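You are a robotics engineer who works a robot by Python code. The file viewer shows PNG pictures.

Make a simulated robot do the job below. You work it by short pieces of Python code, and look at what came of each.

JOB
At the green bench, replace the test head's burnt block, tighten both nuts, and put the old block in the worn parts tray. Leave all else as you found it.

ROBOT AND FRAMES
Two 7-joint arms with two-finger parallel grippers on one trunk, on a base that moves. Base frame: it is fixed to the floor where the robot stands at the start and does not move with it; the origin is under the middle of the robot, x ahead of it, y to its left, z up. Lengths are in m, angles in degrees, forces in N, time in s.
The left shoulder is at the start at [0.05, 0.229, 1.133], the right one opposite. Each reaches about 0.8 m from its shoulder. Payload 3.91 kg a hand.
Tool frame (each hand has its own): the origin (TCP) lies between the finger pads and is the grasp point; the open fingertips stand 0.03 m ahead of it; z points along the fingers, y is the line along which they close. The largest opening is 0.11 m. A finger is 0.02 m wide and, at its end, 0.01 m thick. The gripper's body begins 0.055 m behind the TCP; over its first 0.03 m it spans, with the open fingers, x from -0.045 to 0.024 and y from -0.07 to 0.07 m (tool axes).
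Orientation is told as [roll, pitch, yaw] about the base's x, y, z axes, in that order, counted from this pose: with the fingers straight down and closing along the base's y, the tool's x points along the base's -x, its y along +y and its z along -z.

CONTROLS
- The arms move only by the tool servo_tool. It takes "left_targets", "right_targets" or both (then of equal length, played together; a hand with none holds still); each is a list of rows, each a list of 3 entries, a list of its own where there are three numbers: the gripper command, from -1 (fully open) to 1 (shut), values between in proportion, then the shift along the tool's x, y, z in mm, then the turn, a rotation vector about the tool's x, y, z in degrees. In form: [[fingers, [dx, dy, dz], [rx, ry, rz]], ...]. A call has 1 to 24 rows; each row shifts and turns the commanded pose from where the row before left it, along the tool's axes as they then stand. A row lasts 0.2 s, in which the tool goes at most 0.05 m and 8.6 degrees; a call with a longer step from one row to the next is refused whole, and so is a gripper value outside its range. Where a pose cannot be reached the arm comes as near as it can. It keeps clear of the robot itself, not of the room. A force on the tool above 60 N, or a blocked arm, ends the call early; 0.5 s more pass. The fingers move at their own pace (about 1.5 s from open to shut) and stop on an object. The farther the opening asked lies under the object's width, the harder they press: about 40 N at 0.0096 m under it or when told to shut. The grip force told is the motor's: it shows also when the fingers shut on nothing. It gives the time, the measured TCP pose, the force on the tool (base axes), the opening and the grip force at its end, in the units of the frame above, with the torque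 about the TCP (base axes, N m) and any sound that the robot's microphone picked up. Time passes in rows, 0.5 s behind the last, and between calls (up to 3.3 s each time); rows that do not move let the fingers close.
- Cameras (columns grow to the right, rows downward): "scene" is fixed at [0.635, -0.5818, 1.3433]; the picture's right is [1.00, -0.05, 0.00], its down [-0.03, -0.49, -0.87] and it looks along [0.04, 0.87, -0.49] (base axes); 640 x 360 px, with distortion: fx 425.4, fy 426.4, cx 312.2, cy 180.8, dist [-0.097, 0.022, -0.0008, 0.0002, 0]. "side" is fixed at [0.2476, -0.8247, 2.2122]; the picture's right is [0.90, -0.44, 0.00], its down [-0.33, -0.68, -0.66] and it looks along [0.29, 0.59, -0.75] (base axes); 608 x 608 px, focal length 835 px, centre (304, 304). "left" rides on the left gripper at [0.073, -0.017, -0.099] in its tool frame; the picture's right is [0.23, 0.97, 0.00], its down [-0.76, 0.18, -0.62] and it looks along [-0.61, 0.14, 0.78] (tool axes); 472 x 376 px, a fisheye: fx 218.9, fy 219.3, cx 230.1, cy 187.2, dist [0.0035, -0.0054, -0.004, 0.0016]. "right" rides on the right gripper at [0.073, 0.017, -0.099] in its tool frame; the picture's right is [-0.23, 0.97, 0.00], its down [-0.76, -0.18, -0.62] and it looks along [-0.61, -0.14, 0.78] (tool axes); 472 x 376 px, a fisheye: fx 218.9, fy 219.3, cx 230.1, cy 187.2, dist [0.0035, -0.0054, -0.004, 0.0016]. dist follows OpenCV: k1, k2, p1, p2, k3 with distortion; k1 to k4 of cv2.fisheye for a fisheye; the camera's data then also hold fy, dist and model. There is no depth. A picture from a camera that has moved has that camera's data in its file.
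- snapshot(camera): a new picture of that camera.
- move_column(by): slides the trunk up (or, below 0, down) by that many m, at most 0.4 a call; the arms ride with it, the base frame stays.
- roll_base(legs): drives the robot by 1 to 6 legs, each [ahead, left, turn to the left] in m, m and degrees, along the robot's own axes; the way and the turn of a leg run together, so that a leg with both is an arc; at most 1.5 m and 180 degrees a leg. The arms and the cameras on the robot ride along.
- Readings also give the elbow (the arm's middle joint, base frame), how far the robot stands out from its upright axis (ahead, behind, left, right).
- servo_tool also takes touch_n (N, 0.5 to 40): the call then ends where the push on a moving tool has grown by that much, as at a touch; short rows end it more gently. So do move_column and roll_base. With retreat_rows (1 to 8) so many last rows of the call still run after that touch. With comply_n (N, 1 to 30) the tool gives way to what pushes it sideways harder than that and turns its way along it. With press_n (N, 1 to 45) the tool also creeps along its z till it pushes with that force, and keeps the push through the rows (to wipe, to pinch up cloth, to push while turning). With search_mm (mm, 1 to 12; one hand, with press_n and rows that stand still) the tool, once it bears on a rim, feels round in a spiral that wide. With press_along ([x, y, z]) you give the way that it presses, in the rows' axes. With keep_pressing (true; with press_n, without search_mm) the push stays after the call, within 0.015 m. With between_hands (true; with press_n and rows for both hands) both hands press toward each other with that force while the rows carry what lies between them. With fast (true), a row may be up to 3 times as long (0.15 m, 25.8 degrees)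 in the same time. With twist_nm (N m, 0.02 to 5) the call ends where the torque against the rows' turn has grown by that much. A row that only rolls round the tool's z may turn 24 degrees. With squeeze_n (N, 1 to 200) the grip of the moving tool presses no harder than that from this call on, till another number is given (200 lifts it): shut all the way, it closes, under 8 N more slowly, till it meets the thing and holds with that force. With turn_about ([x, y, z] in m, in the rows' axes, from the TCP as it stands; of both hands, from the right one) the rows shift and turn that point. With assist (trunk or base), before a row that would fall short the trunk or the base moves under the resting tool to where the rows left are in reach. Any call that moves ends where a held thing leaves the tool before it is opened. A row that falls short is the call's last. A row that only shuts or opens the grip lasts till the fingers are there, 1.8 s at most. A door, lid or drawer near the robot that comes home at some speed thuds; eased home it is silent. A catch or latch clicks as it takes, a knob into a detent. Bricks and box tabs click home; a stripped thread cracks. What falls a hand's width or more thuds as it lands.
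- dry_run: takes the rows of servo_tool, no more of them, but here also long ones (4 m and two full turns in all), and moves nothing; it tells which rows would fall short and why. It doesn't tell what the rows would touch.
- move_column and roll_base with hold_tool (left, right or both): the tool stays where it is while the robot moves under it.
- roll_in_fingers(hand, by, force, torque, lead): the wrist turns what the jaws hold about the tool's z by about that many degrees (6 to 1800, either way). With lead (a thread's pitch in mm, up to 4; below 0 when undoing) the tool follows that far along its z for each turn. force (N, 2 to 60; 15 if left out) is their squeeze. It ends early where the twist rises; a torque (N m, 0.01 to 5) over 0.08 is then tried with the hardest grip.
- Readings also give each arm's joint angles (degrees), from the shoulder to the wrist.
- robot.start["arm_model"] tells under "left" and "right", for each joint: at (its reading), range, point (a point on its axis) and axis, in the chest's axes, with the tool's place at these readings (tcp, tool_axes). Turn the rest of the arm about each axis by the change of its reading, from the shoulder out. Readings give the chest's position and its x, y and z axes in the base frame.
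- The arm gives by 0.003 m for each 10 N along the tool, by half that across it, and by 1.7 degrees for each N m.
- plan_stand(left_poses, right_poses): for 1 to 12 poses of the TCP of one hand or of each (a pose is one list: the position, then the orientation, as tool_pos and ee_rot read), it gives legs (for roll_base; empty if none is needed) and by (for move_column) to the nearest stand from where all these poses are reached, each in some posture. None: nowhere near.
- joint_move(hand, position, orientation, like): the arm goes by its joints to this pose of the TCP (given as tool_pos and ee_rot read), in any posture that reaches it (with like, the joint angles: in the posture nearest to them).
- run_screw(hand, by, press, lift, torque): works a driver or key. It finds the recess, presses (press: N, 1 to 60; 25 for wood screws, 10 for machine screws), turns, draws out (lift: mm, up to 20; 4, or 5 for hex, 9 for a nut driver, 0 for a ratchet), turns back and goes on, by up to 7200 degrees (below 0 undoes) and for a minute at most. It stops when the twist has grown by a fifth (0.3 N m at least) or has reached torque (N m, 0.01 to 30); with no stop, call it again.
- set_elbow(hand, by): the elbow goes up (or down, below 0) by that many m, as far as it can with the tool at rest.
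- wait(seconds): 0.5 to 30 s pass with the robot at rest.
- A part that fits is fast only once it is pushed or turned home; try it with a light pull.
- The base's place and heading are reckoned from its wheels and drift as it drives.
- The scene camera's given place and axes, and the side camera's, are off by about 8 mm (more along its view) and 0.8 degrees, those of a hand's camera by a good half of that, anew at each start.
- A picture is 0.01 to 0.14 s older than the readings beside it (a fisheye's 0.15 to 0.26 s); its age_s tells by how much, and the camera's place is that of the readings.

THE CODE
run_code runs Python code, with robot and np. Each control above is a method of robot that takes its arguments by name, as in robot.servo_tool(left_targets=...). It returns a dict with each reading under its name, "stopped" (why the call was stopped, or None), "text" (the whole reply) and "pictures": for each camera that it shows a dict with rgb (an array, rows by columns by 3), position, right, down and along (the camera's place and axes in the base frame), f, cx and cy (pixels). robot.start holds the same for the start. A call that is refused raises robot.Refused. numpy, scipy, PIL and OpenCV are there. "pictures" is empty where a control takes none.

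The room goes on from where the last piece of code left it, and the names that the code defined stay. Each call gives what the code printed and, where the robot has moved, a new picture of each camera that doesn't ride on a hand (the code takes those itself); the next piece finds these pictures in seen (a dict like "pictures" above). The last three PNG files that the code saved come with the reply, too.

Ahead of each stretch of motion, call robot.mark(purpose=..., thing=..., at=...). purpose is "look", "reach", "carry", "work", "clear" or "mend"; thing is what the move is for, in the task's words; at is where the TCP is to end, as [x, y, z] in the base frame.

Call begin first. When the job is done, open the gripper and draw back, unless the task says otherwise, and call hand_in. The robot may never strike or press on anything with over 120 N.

Request:
begin()

```text
The code runs in /workdir/runs/start0.
time: 0.0
left_tool_pos: [0.4182, 0.3095, 1.0619]
left_ee_rot: [0.0, 0.0, 0.1]
left_ft_force: [-0.6, 0.0, -0.7]
left_ft_torque: [-0.03, 0.0, -0.02]
left_width: 0.1098
left_grasp_force: 0.1
left_joint angles: [-31.1, 127.3, 35.9, 107.2, 119.8, -80.0, 35.7]
left_elbow: [0.1651, 0.4673, 1.293]
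right_tool_pos: [0.4026, -0.1103, 1.09]
right_ee_rot: [0.0, -0.1, 0.0]
right_ft_force: [-0.6, 1.2, 0.9]
right_ft_torque: [0.01, 0.03, -0.03]
right_width: 0.11
right_grasp_force: 0.0
right_joint angles: [94.8, 31.4, -67.9, 105.8, -78.6, 112.3, -102.5]
right_elbow: [0.3255, -0.3752, 1.1611]
trunk travel left (down, up): [-0.353, 0.15]
robot x, y, heading: [0.0007, 0.0005, 0.2]
stands out: [0.465, 0.295, 0.543, 0.441]
chest position: [-0.0002, 0.0006, 1.1325]
chest axes: [[1.0, 0.0, 0.0], [0.0, 1.0, 0.0], [0.0, 0.0, 1.0]]
at 0 s; pictures: scene, side
```

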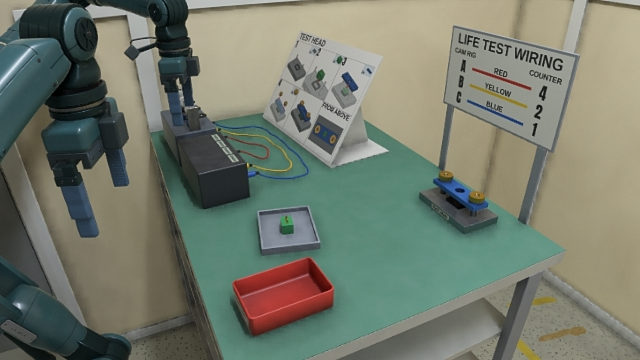

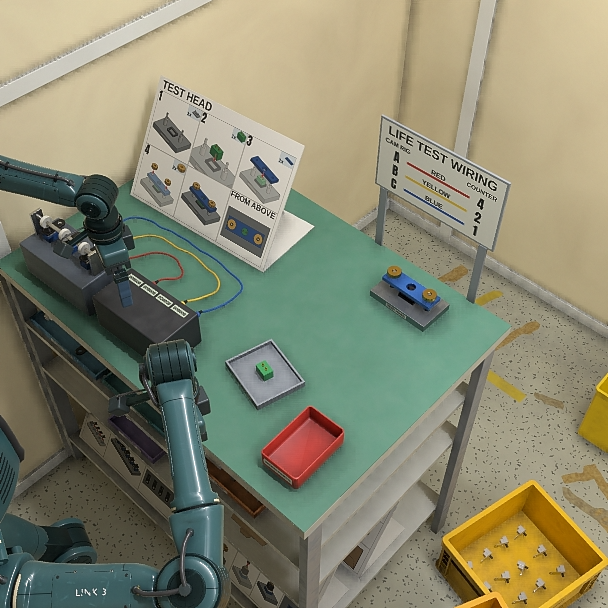

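```python
from PIL import Image
import cv2
print(robot.start.keys())
P=robot.start['pictures']
for k,v in P.items():
    print(k,{a:b for a,b in v.items() if a!='rgb'})
def crop(p,box,s,name):
    im=Image.fromarray(p['rgb'] if isinstance(p,dict) else p).crop(box)
    im=im.resize((int(im.width*s),int(im.height*s)),Image.LANCZOS); im.save(name)
crop(P['side'],(120,65,320,280),5,'a.png')
crop(P['scene'],(255,20,395,175),7,'b.png')
crop(P['scene'],(405,155,515,245),9,'c.png')
print(robot.start['arm_model'])
```

```text
dict_keys(['stopped', 'text', 'time', 'left_tool_pos', 'left_ee_rot', 'left_ft_force', 'left_ft_torque', 'left_width', 'left_grasp_force', 'left_joint angles', 'left_elbow', 'right_tool_pos', 'right_ee_rot', 'right_ft_force', 'right_ft_torque', 'right_width', 'right_grasp_force', 'right_joint angles', 'right_elbow', 'trunk travel left (down, up)', 'robot x, y, heading', 'stands out', 'chest position', 'chest axes', 'pictures', 'arm_model'])
scene {'position': array([ 0.635 , -0.5818,  1.3433]), 'right': array([ 0.9987, -0.051 ,  0.    ]), 'down': array([-0.025 , -0.4884, -0.8722]), 'along': array([ 0.0445,  0.8711, -0.4891]), 'f': 425.4, 'cx': 312.2, 'cy': 180.8, 'fy': 426.4, 'dist': array([-0.097 ,  0.022 , -0.0008,  0.0002,  0.    ]), 'model': 'radial', 'age_s': 0.135}
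right {'position': array([ 0.3292, -0.0918,  1.1892]), 'right': array([ 2.287e-01,  9.734e-01, -1.000e-04]), 'down': array([ 0.7615, -0.1789,  0.6231]), 'along': array([ 0.6065, -0.1425, -0.7822]), 'f': 218.9, 'cx': 230.1, 'cy': 187.2, 'fy': 219.3, 'dist': array([ 0.0035, -0.0054, -0.004 ,  0.0016]), 'model': 'fisheye', 'age_s': 0.241}
left {'position': array([0.3439, 0.2923, 1.1604]), 'right': array([-2.274e-01,  9.738e-01, -9.000e-04]), 'down': array([0.7611, 0.1783, 0.6236]), 'along': array([ 0.6074,  0.1412, -0.7818]), 'f': 218.9, 'cx': 230.1, 'cy': 187.2, 'fy': 219.3, 'dist': array([ 0.0035, -0.0054, -0.004 ,  0.0016]), 'model': 'fisheye', 'age_s': 0.209}
side {'position': array([ 0.2476, -0.8247,  2.2122]), 'right': array([ 0.9003, -0.4352,  0.    ]), 'down': array([-0.3268, -0.676 , -0.6605]), 'along': array([ 0.2874,  0.5947, -0.7508]), 'f': 835.2, 'cx': 304.0, 'cy': 304.0, 'age_s': 0.126}
{'left': {'at': [-31.15, 127.3, 35.86, 107.25, 119.77, -80.01, 35.74], 'range': [[-66.0, 170.0], [-23.0, 147.0], [-147.0, 147.0], [2.0, 144.0], [-164.0, 164.0], [-115.0, 115.0], [-172.0, 172.0]], 'point': [[0.05, 0.1646, 0.0], [0.05, 0.229, 0.0], [0.0791, 0.303, 0.0482], [0.1659, 0.4685, 0.1604], [0.2542, 0.4264, 0.1535], [0.4173, 0.3091, 0.1182], [0.4173, 0.3091, 0.0632]], 'axis': [[0.0, -1.0, 0.0], [0.8559, 0.0, -0.5172], [-0.3134, -0.7955, -0.5187], [0.1679, 0.4912, -0.8547], [-0.7997, 0.5748, 0.1733], [-0.5837, -0.812, -0.0003], [-0.0003, -0.0001, 1.0]], 'slides': [False, False, False, False, False, False, False], 'tcp': [0.4174, 0.3091, -0.0718], 'tool_axes': [[-1.0, -0.0005, -0.0003], [-0.0005, 1.0, 0.0001], [0.0003, 0.0001, -1.0]]}, 'right': {'at': [94.8, 31.35, -67.95, 105.77, -78.64, 112.3, -102.53], 'range': [[-66.0, 170.0], [-23.0, 147.0], [-147.0, 147.0], [2.0, 144.0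], [-164.0, 164.0], [-115.0, 115.0], [-172.0, 172.0]], 'point': [[0.05, -0.1646, 0.0], [0.05, -0.229, 0.0], [0.1291, -0.2774, 0.0067], [0.3228, -0.3745, 0.0305], [0.3609, -0.2935, 0.0705], [0.4019, -0.1092, 0.1479], [0.4018, -0.1092, 0.0929]], 'axis': [[0.0, -1.0, 0.0], [0.0838, 0.0, -0.9965], [0.851, -0.5203, 0.0715], [-0.2723, -0.3207, 0.9072], [0.2009, 0.9031, 0.3795], [-0.9762, 0.2169, 0.0007], [-0.0006, 0.0003, -1.0]], 'slides': [False, False, False, False, False, False, False], 'tcp': [0.4017, -0.1092, -0.0421], 'tool_axes': [[-1.0, 0.0, 0.0006], [0.0, 1.0, 0.0003], [-0.0006, 0.0003, -1.0]]}}
at 0 s; pictures: a.png, b.png, c.png
```

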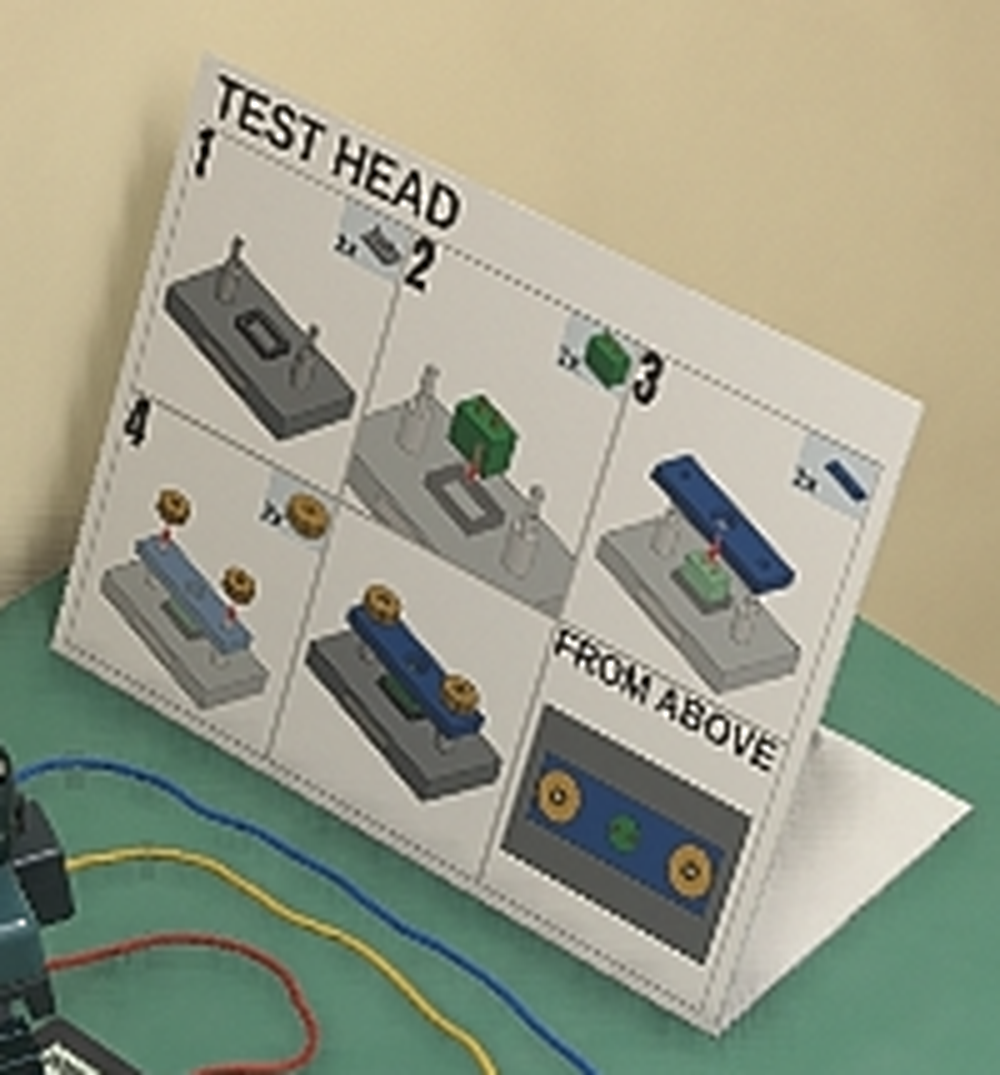

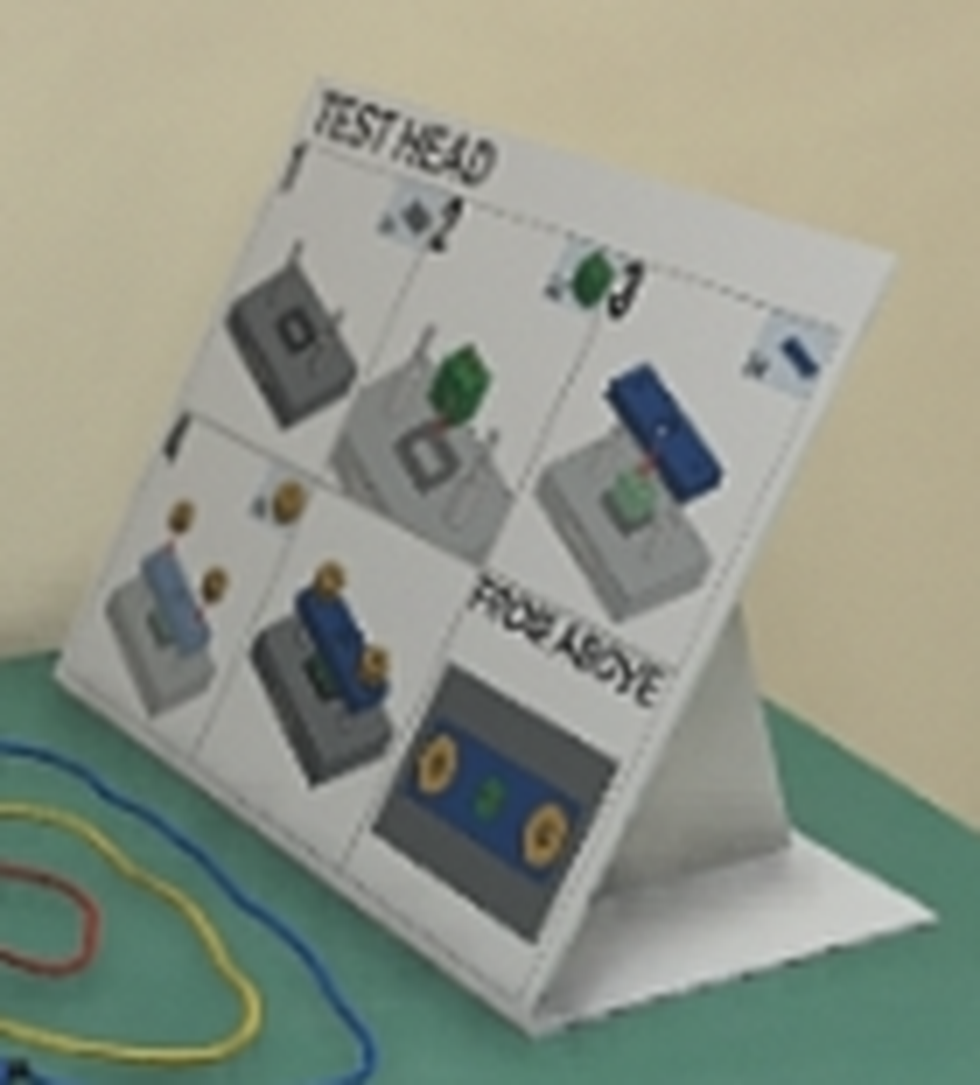

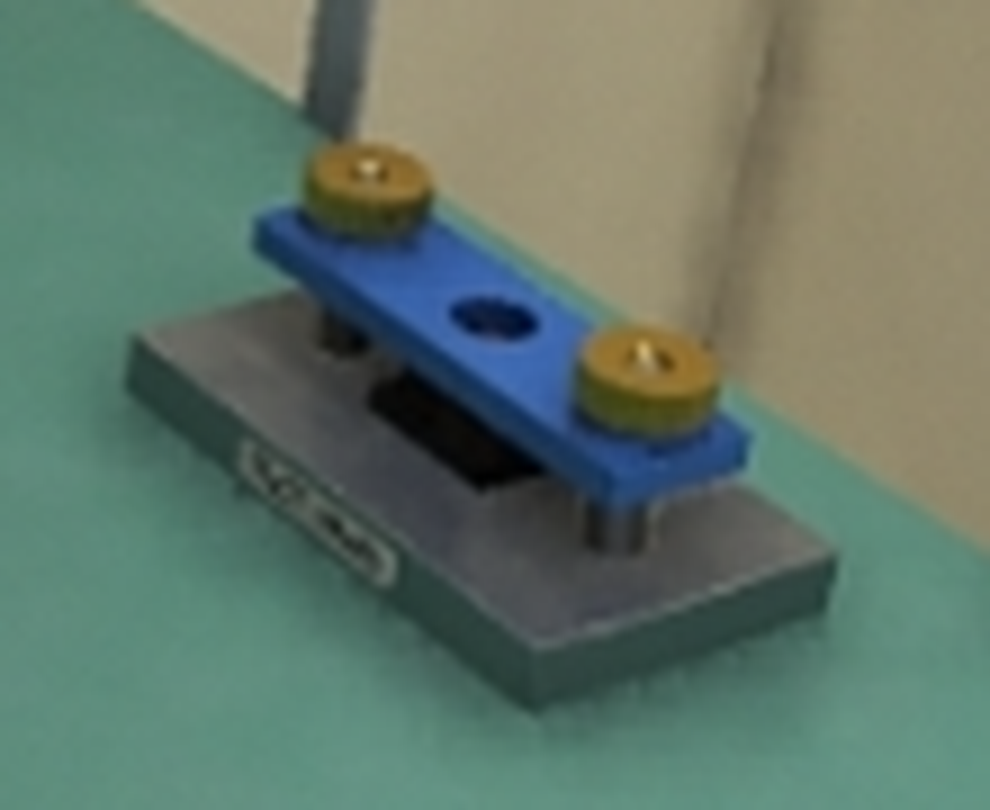

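```python
crop(P['right'],(0,0,472,376),2.4,'a.png')
crop(P['left'],(0,0,472,376),2.4,'b.png')
crop(P['side'],(215,250,465,500),5,'c.png')
```

```text
at 0 s; pictures: a.png, b.png, c.png
```

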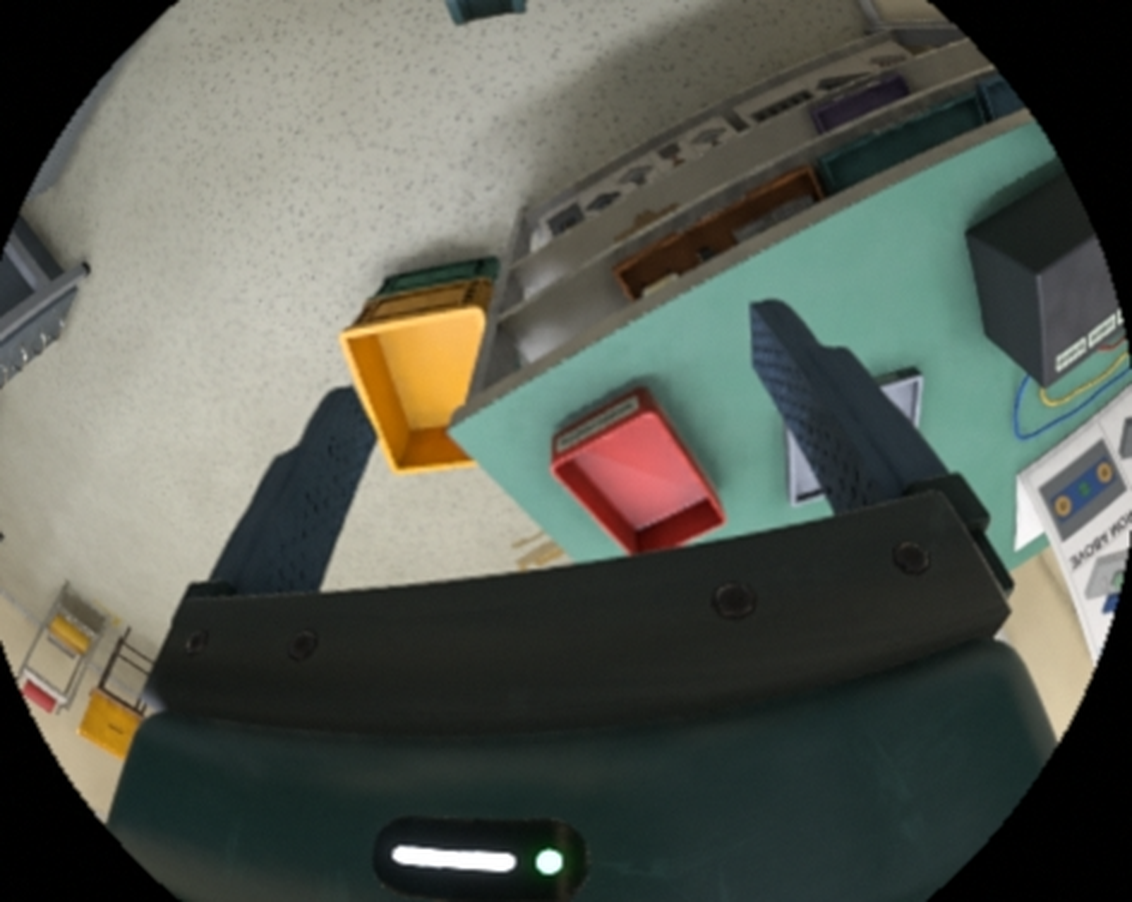

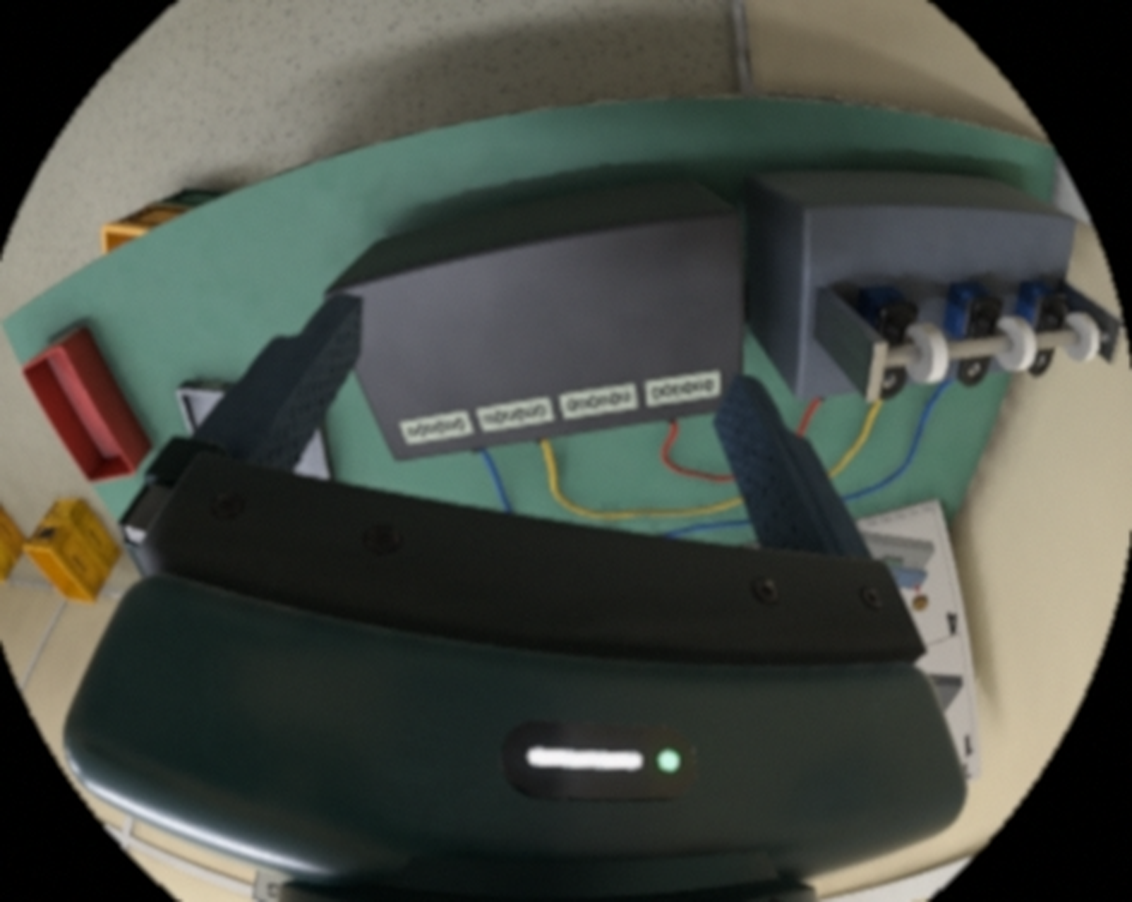

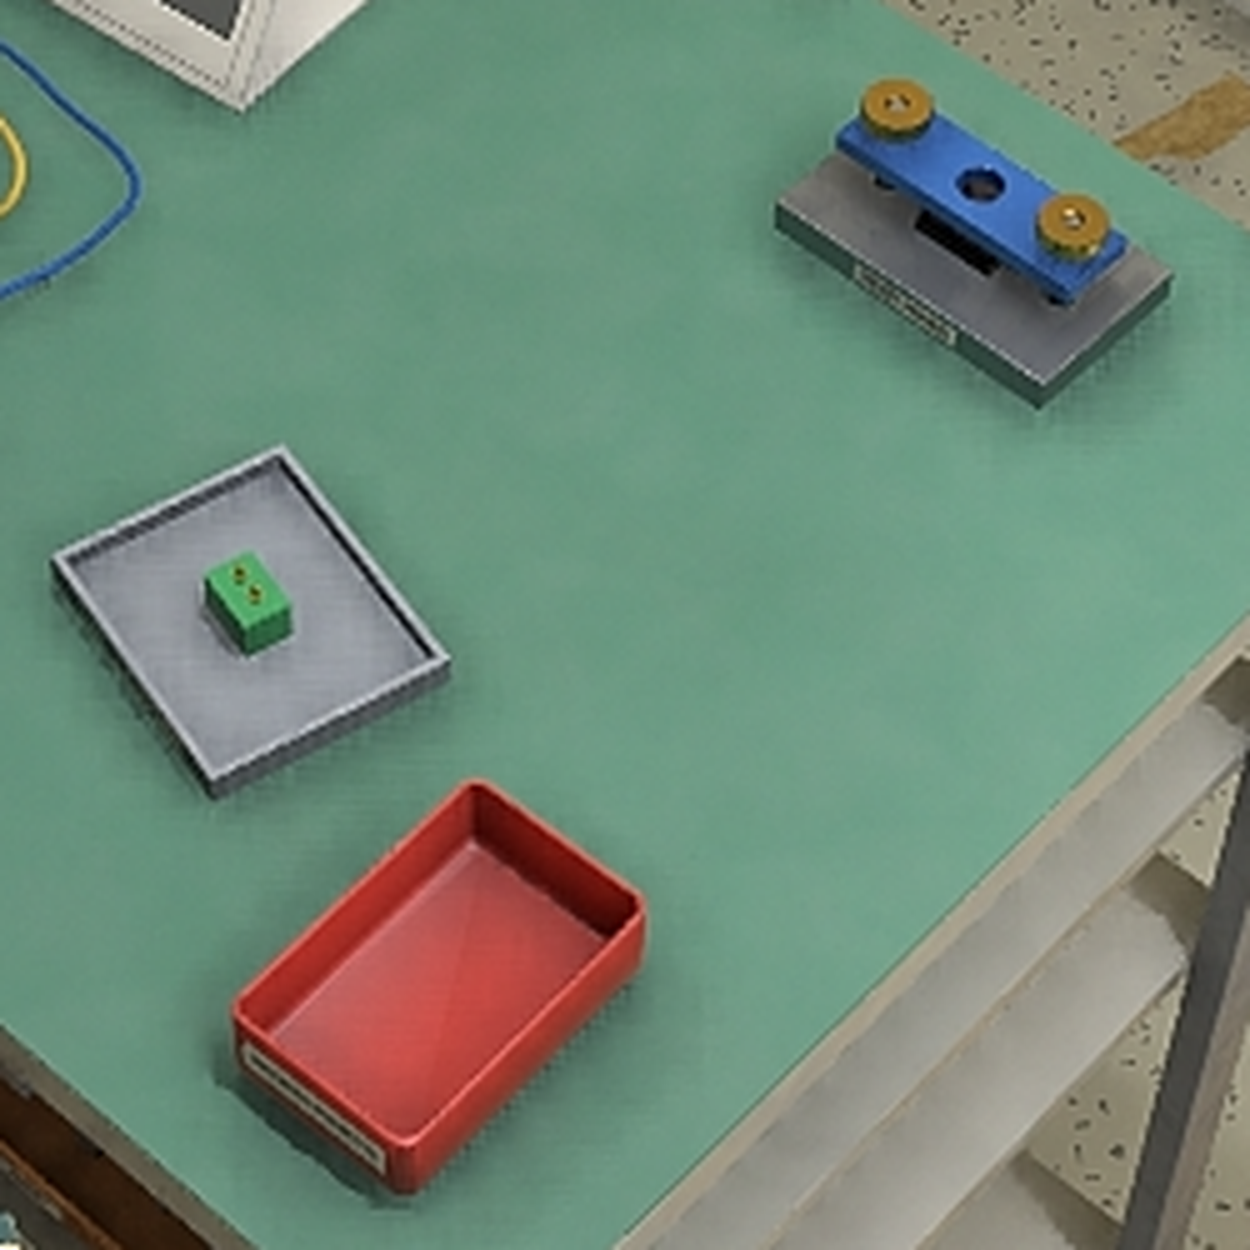

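```python
from scipy.spatial.transform import Rotation as Rot
from scipy.optimize import least_squares
np.set_printoptions(precision=4,suppress=True,linewidth=150)
def Rc(p): return np.array([p['right'],p['down'],p['along']],float).T
def KK(p): return np.array([[p['f'],0,p['cx']],[0,p.get('fy',p['f']),p['cy']],[0,0,1.]])
def ray(p,uv):
    uv=np.array(uv,float).reshape(1,1,2)
    m=p.get('model')
    if m=='fisheye':
        x=(uv[0,0,0]-p['cx'])/p['f']; y=(uv[0,0,1]-p['cy'])/p['fy']; td=np.hypot(x,y); t=td; k=p['dist']
        for _ in range(20): t=td/(1+k[0]*t**2+k[1]*t**4+k[2]*t**6+k[3]*t**8)
        d=np.array([np.sin(t)*x/max(td,1e-9),np.sin(t)*y/max(td,1e-9),np.cos(t)])
    else:
        n=cv2.undistortPoints(uv,KK(p),np.array(p['dist'],float) if m else None)[0,0]
        d=np.array([n[0],n[1],1.])
    d=Rc(p)@d
    return np.array(p['position'],float),d/np.linalg.norm(d)
def proj(p,X):
    X=np.atleast_2d(np.array(X,float)); c=(X-p['position'])@Rc(p)
    m=p.get('model')
    if m=='fisheye':
        r=np.hypot(c[:,0],c[:,1]); t=np.arctan2(r,c[:,2]); k=p['dist']
        td=t*(1+k[0]*t**2+k[1]*t**4+k[2]*t**6+k[3]*t**8)
        o=np.stack([p['f']*td*c[:,0]/np.maximum(r,1e-12)+p['cx'],p['fy']*td*c[:,1]/np.maximum(r,1e-12)+p['cy']],1)
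    else:
        o=cv2.projectPoints(c.reshape(-1,1,3),np.zeros(3),np.zeros(3),KK(p),np.array(p['dist'],float) if m else None)[0][:,0]
    return o
def tri(obs):
    A=np.zeros((3,3));b=np.zeros(3)
    rs=[ray(p,uv) for p,uv in obs]
    for o,d in rs:
        M=np.eye(3)-np.outer(d,d);A+=M;b+=M@o
    X=np.linalg.solve(A,b)
    return X,[round(float(np.linalg.norm(np.cross(X-o,d))),4) for o,d in rs]
def onz(p,uv,z):
    o,d=ray(p,uv); return o+d*(z-o[2])/d[2]
def avg(cam,n=6):
    ps=[robot.snapshot(camera=cam)['pictures'][cam] for _ in range(n)]
    p=dict(ps[-1]); p['rgb']=np.mean([q['rgb'].astype(float) for q in ps],0).round().astype(np.uint8); return p
def un(box,s,uv): return (box[0]+uv[0]/s-0.5, box[1]+uv[1]/s-0.5)
S0=avg('scene');D0=avg('side')
bs=(405,155);bd=(215,250)
pairs={'nutL':((368,170),(897,102)),'nutR':((647,358),(1073,218)),'hole':((494,318),(981,184)),
'baseFR top':((537,651),(1040,385)),'baseFL top':((135,337),(777,203)),'baseBR top':((838,555),(1172,272)),'baseFR bot':((535,712),(1038,408)),
'bar FR':((610,475),(1068,289)),'bar FL':((255,218),(838,133)),'bar BR':((750,432),(1126,240))}
for k,(a,b) in pairs.items(): print(k,*tri([(S0,un(bs,9,a)),(D0,un(bd,5,b))]))
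crop(S0,(220,190,350,345),7,'a.png')
crop(D0,(360,255,460,340),11,'b.png')
crop(S0,(405,155,515,245),9,'c.png')
```

```text
nutL [0.9659 0.2133 0.9067] [0.001, 0.001]
nutR [0.9992 0.1215 0.9076] [0.0017, 0.0017]
hole [0.9832 0.1674 0.8914] [0.0016, 0.0016]
baseFR top [0.9679 0.0837 0.8558] [0.003, 0.003]
baseFL top [0.9173 0.225  0.854 ] [0.0015, 0.0015]
baseBR top [1.0489 0.1099 0.8606] [0.0024, 0.0024]
baseFR bot [0.9706 0.0851 0.838 ] [0.0036, 0.0036]
bar FR [0.9856 0.1001 0.891 ] [0.0016, 0.0016]
bar FL [0.9431 0.2223 0.8891] [0.0009, 0.0009]
bar BR [1.021  0.1106 0.8942] [0.0022, 0.0022]
at 0 s; pictures: a.png, b.png, c.png
```

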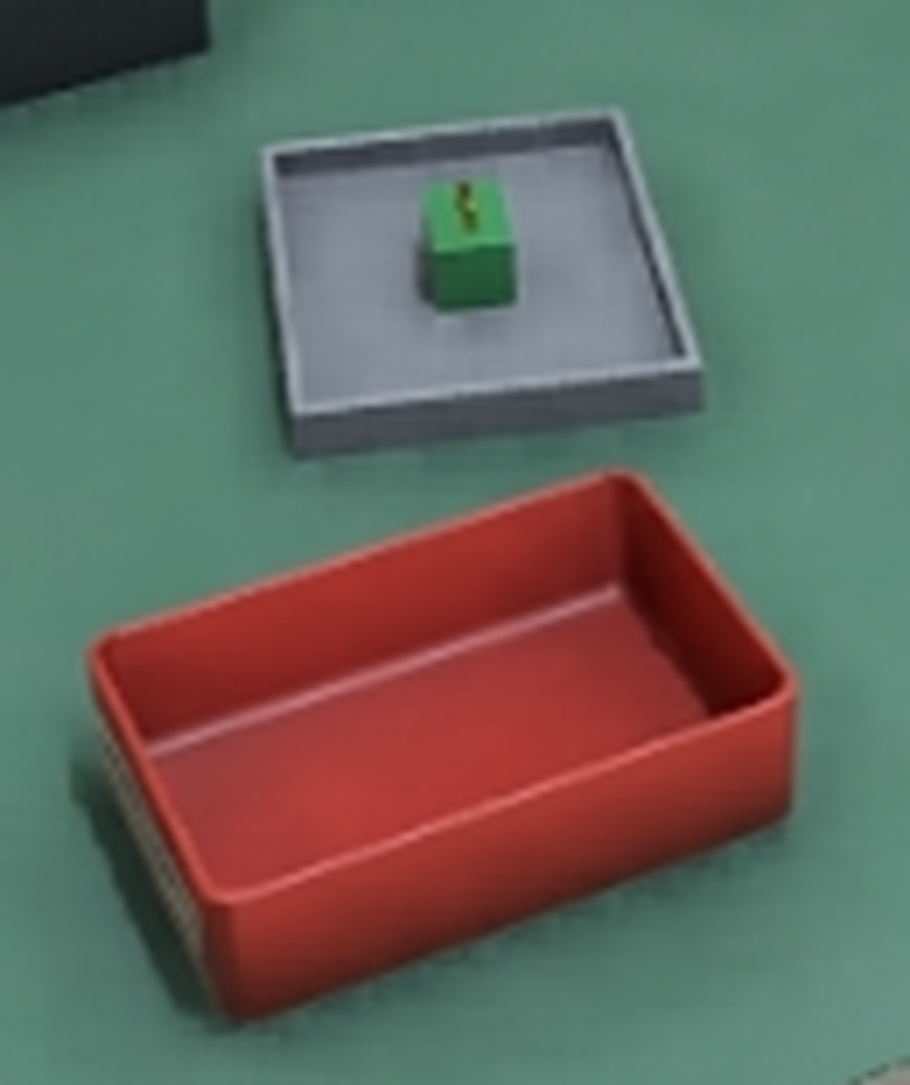

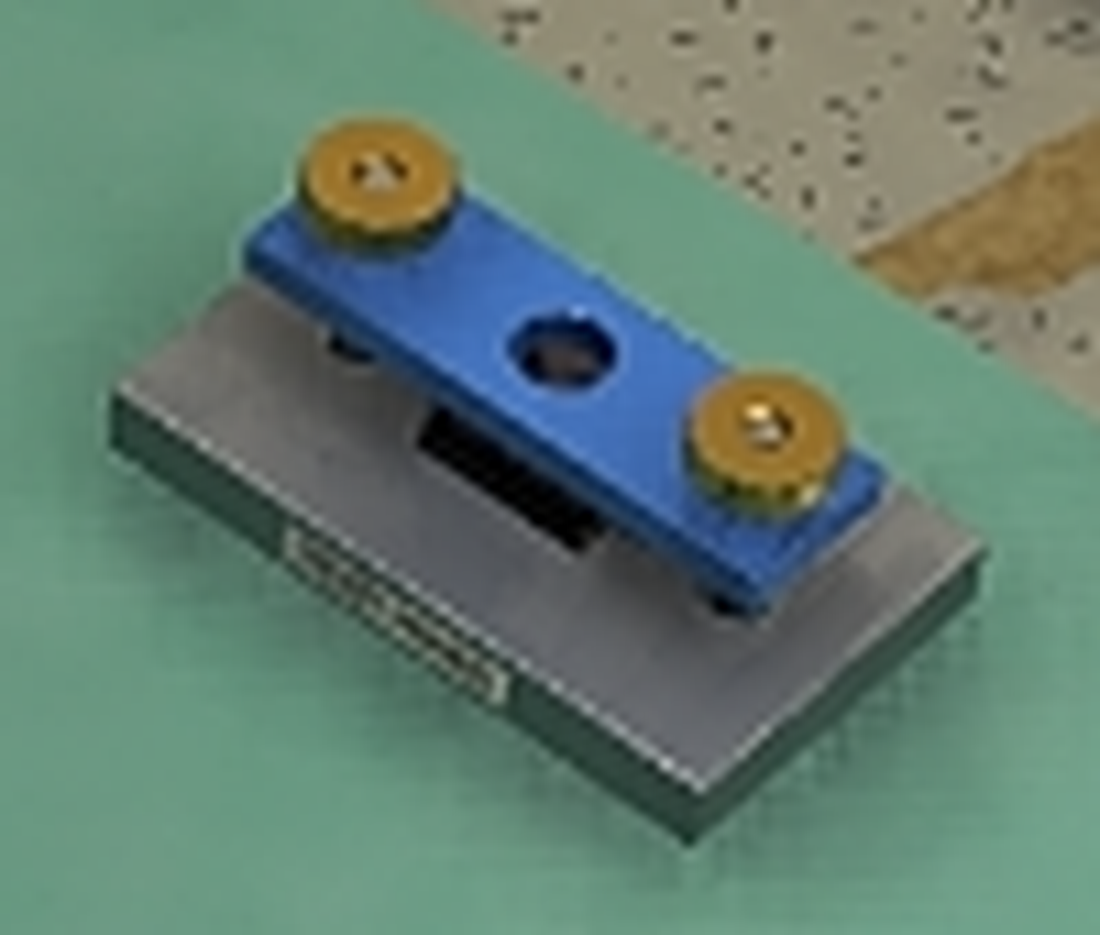

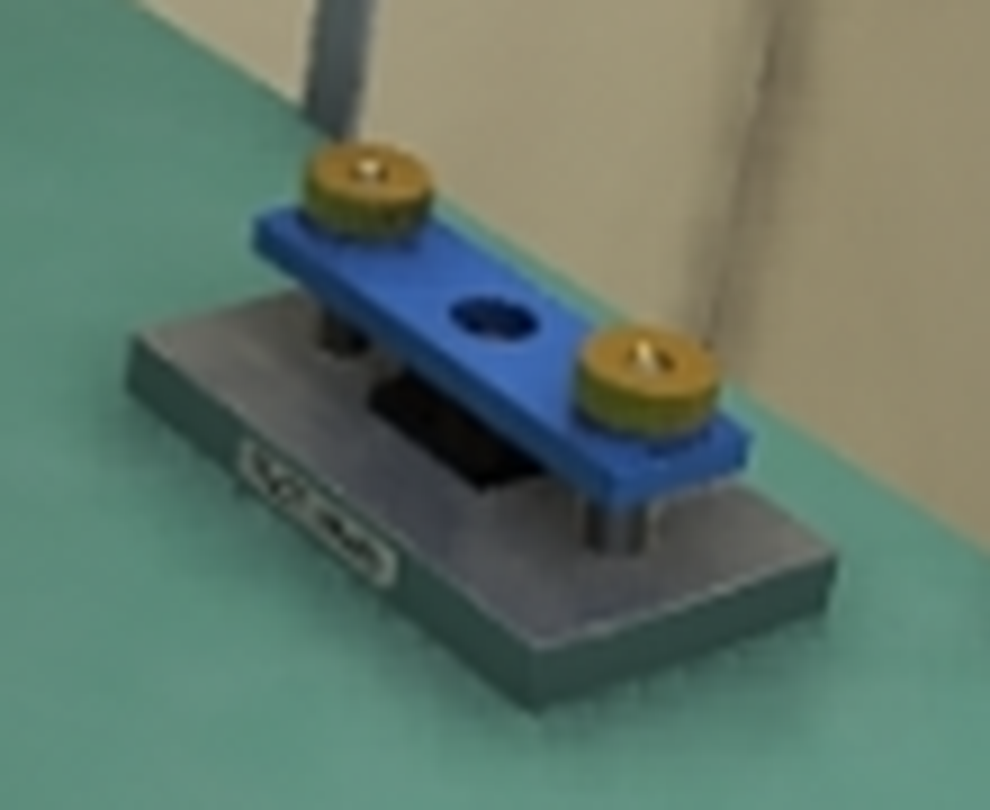

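```python
b2=(220,190)
pairs2={'grey FL':((265,150),(54,558)),'grey BL':((618,109),(284,447)),'grey BR':((703,364),(450,658)),'grey FR':((293,414),(213,783)),
'blk top FL':((424,184),(206,574)),'blk top BL':((498,178),(252,552)),'blk top BR':((515,243),(291,602)),'blk top FR':((436,251),(245,626)),'blk bot FR':((441,309),(249,654)),
'red FL':((92,645),(235,1012)),'red BL':((625,470),(475,780)),'red BR':((797,682),(646,905)),'red FR':((220,903),(405,1143)),'red FR bot':((245,1022),(405,1192))}
for k,(a,b) in pairs2.items(): print(k,*tri([(S0,un(b2,7,a)),(D0,un(bd,5,b))]))
for k,(a,b) in {'bench BR':((565,251),(512,327)),'sign TL':((453,26),(381,114)),'sign TR':((579,54),(512,183)),'sign BR':((553,151),(494,252)),'sign BL':((444,102),(376,182)),'card BR':((331,167),(264,272)),'card TR':((383,56),(305,146)),'card foot':((389,151),(314,226)),'bench FL':((150,132),(0,262))}.items():
    print(k,*tri([(S0,a),(D0,b)]))
print(onz(D0,(305,531),0.84),onz(D0,(512,327),0.84),onz(D0,(150,395),0.84))
R0=avg('right');L0=avg('left')
crop(R0,(210,140,400,250),6,'a.png')
crop(D0,(0,300,330,608),3.5,'b.png')
crop(D0,(0,0,608,608),2,'c.png')
```

```text
grey FL [0.5571 0.1909 0.8395] [0.0015, 0.0015]
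grey BL [0.6659 0.2001 0.8445] [0.0007, 0.0007]
grey BR [0.6834 0.0746 0.8401] [0.0001, 0.0001]
grey FR [0.572  0.0607 0.8388] [0.0009, 0.0009]
blk top FL [0.6067 0.1452 0.8554] [0.0007, 0.0007]
blk top BL [0.6283 0.1476 0.8551] [0.0006, 0.0006]
blk top BR [0.6331 0.12   0.8513] [0.0008, 0.0008]
blk top FR [0.6108 0.1162 0.8522] [0.0011, 0.0011]
blk bot FR [0.6117 0.1164 0.8319] [0.0014, 0.0014]
red FL [ 0.5323 -0.0522  0.8615] [0.0016, 0.0016]
red BL [0.659  0.0025 0.8632] [0.0003, 0.0003]
red BR [ 0.6939 -0.076   0.8627] [0.0011, 0.0011]
red FR [ 0.5671 -0.1262  0.8546] [0.002, 0.002]
red FR bot [ 0.5688 -0.1224  0.8118] [0.0015, 0.0015]
bench BR [1.1398 0.003  0.85  ] [0.0019, 0.0019]
sign TL [1.0017 0.3806 1.1902] [0.0024, 0.0024]
sign TR [1.1114 0.081  1.1974] [0.002, 0.002]
sign BR [1.1069 0.0762 1.0231] [0.0005, 0.0005]
sign BL [1.003  0.3772 1.0132] [0.0008, 0.0008]
card BR [0.7339 0.3911 0.8367] [0.0006, 0.0006]
card TR [0.8626 0.4487 1.1077] [0.0028, 0.0028]
card foot [0.9034 0.4772 0.8375] [0.0001, 0.0001]
bench FL [0.1944 0.6747 0.8359] [0.0103, 0.0103]
[ 0.5421 -0.2193  0.84  ] [1.1445 0.0099 0.84  ] [0.3907 0.1781 0.84  ]
at 0 s; pictures: a.png, b.png, c.png
```

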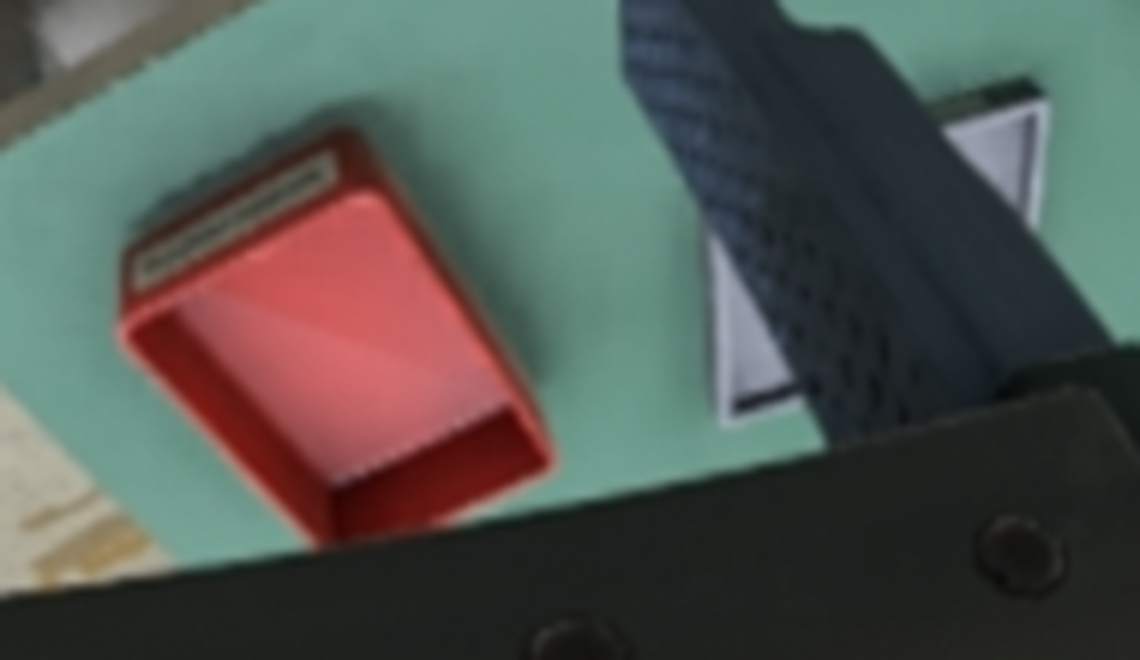

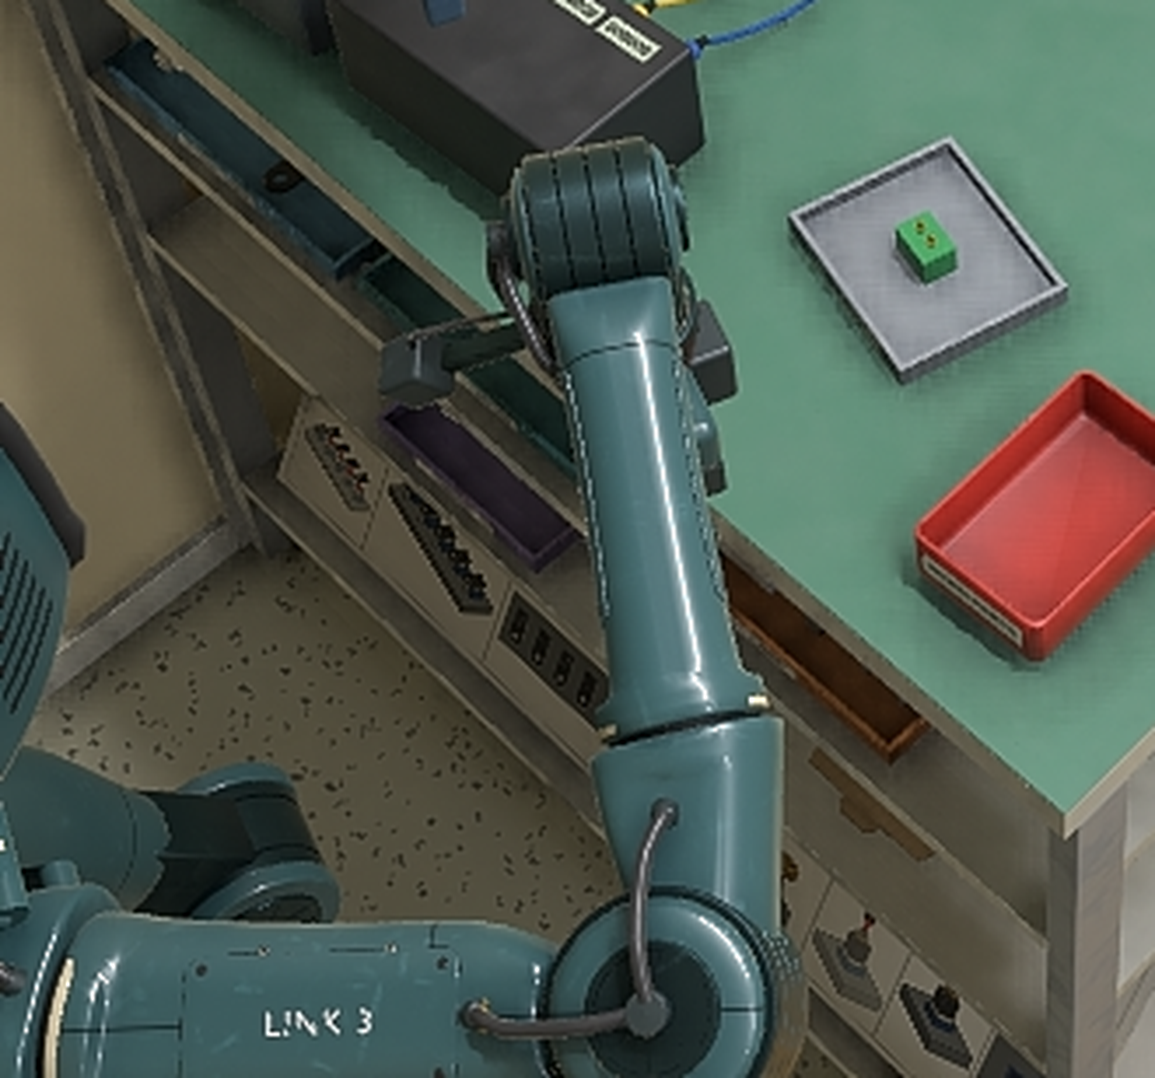

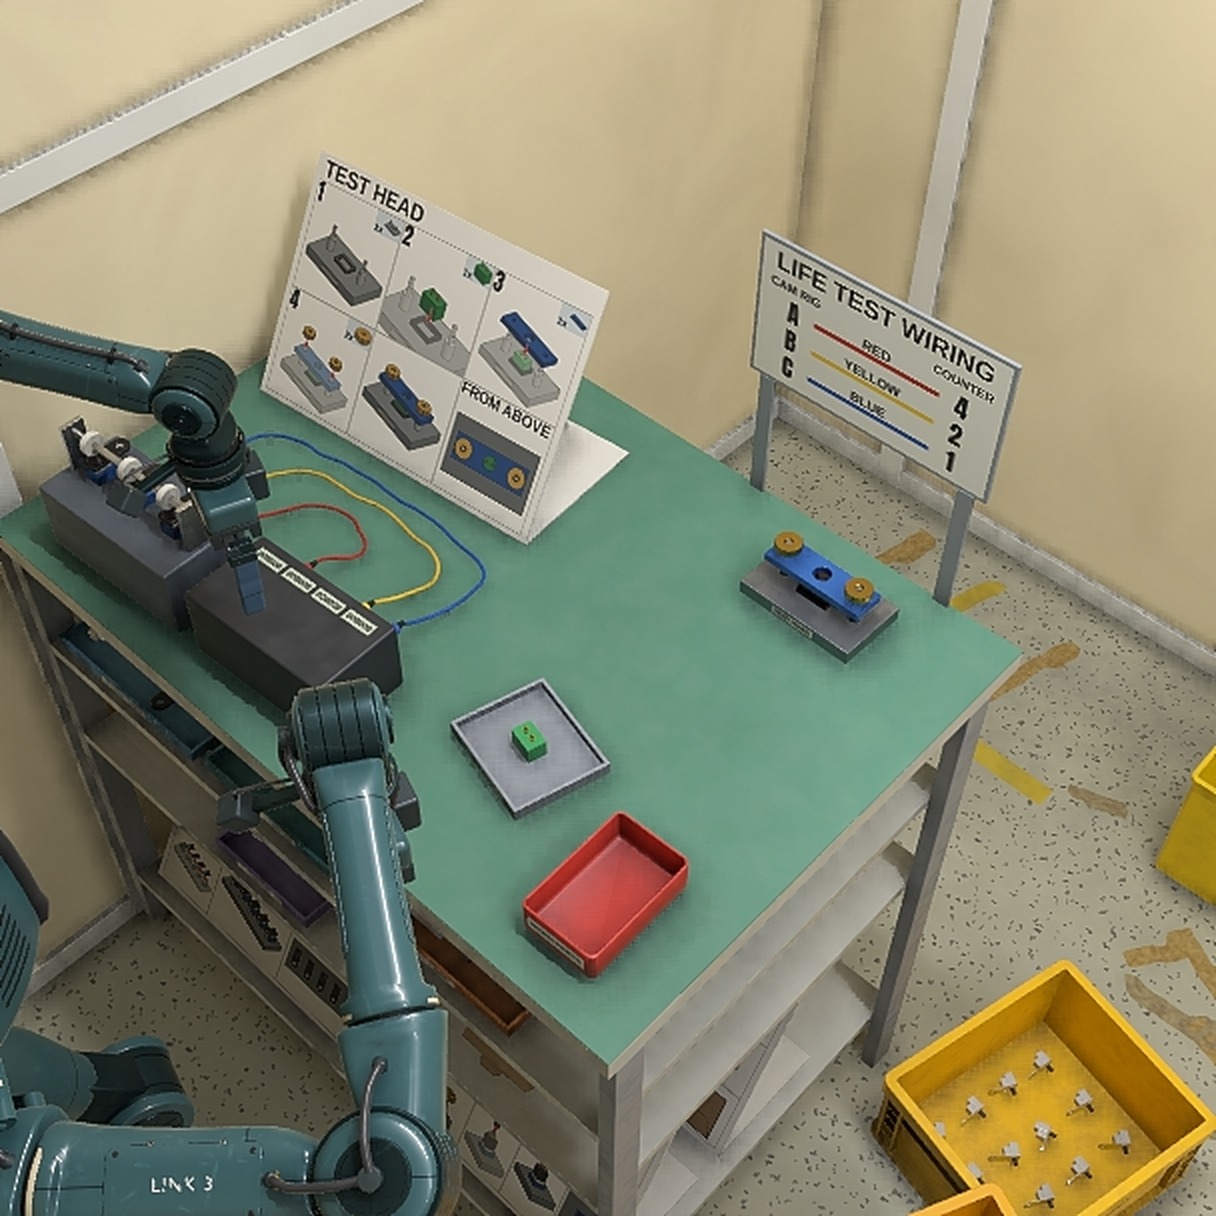

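```python
def topview(p,z,x0,x1,y0,y1,res,name=None,grid=0.1):
    xs=np.arange(x1,x0,-res); ys=np.arange(y1,y0,-res)
    X,Y=np.meshgrid(xs,ys,indexing='ij')
    pts=np.stack([X.ravel(),Y.ravel(),np.full(X.size,z)],1)
    uv=proj(p,pts).astype(np.float32)
    c=(pts-p['position'])@Rc(p)
    if p.get('model')!='fisheye': uv[(c[:,2]<0.05)|(np.hypot(c[:,0],c[:,1])>1.1*c[:,2])]=-10
    uv=uv.reshape(*X.shape,2)
    im=cv2.remap(p['rgb'],uv[...,0],uv[...,1],cv2.INTER_CUBIC)
    if grid:
        ov=im.copy()
        for x in np.arange(np.ceil(x0/grid)*grid,x1,grid):
            r=int(round((x1-x)/res)); cv2.line(ov,(0,r),(im.shape[1],r),(255,255,255),1); cv2.putText(im,'%.2f'%x,(2,r-2),0,0.4,(255,0,0),1);cv2.putText(ov,'%.2f'%x,(2,r-2),0,0.4,(255,0,0),1)
        for y in np.arange(np.ceil(y0/grid)*grid,y1,grid):
            r=int(round((y1-y)/res)); cv2.line(ov,(r,0),(r,im.shape[0]),(255,255,255),1); cv2.putText(im,'%.2f'%y,(r+2,12),0,0.4,(255,0,0),1);cv2.putText(ov,'%.2f'%y,(r+2,12),0,0.4,(255,0,0),1)
        im=cv2.addWeighted(im,0.7,ov,0.3,0)
    if name: Image.fromarray(im).save(name)
    return im
topview(D0,0.0,-0.2,2.0,-1.2,1.0,0.002,'a.png')
topview(R0,0.0,-0.6,2.0,-2.0,0.6,0.0023,'b.png',grid=0.2)
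crop(R0,(0,0,260,330),4,'c.png')
poses=[[0.966,0.213,0.92,0,0,20],[0.999,0.1215,0.92,0,0,20],[0.966,0.213,0.98,0,0,20],[0.62,0.13,0.86,0,0,8],[0.61,-0.06,0.88,0,0,20]]
for k in ('left_poses','right_poses'):
    print(k,robot.plan_stand(**{k:poses})['text'])
```

```text
left_poses legs: None
by: None
right_poses legs: None
by: None
at 0 s; pictures: scene, side, a.png, b.png, c.png
```

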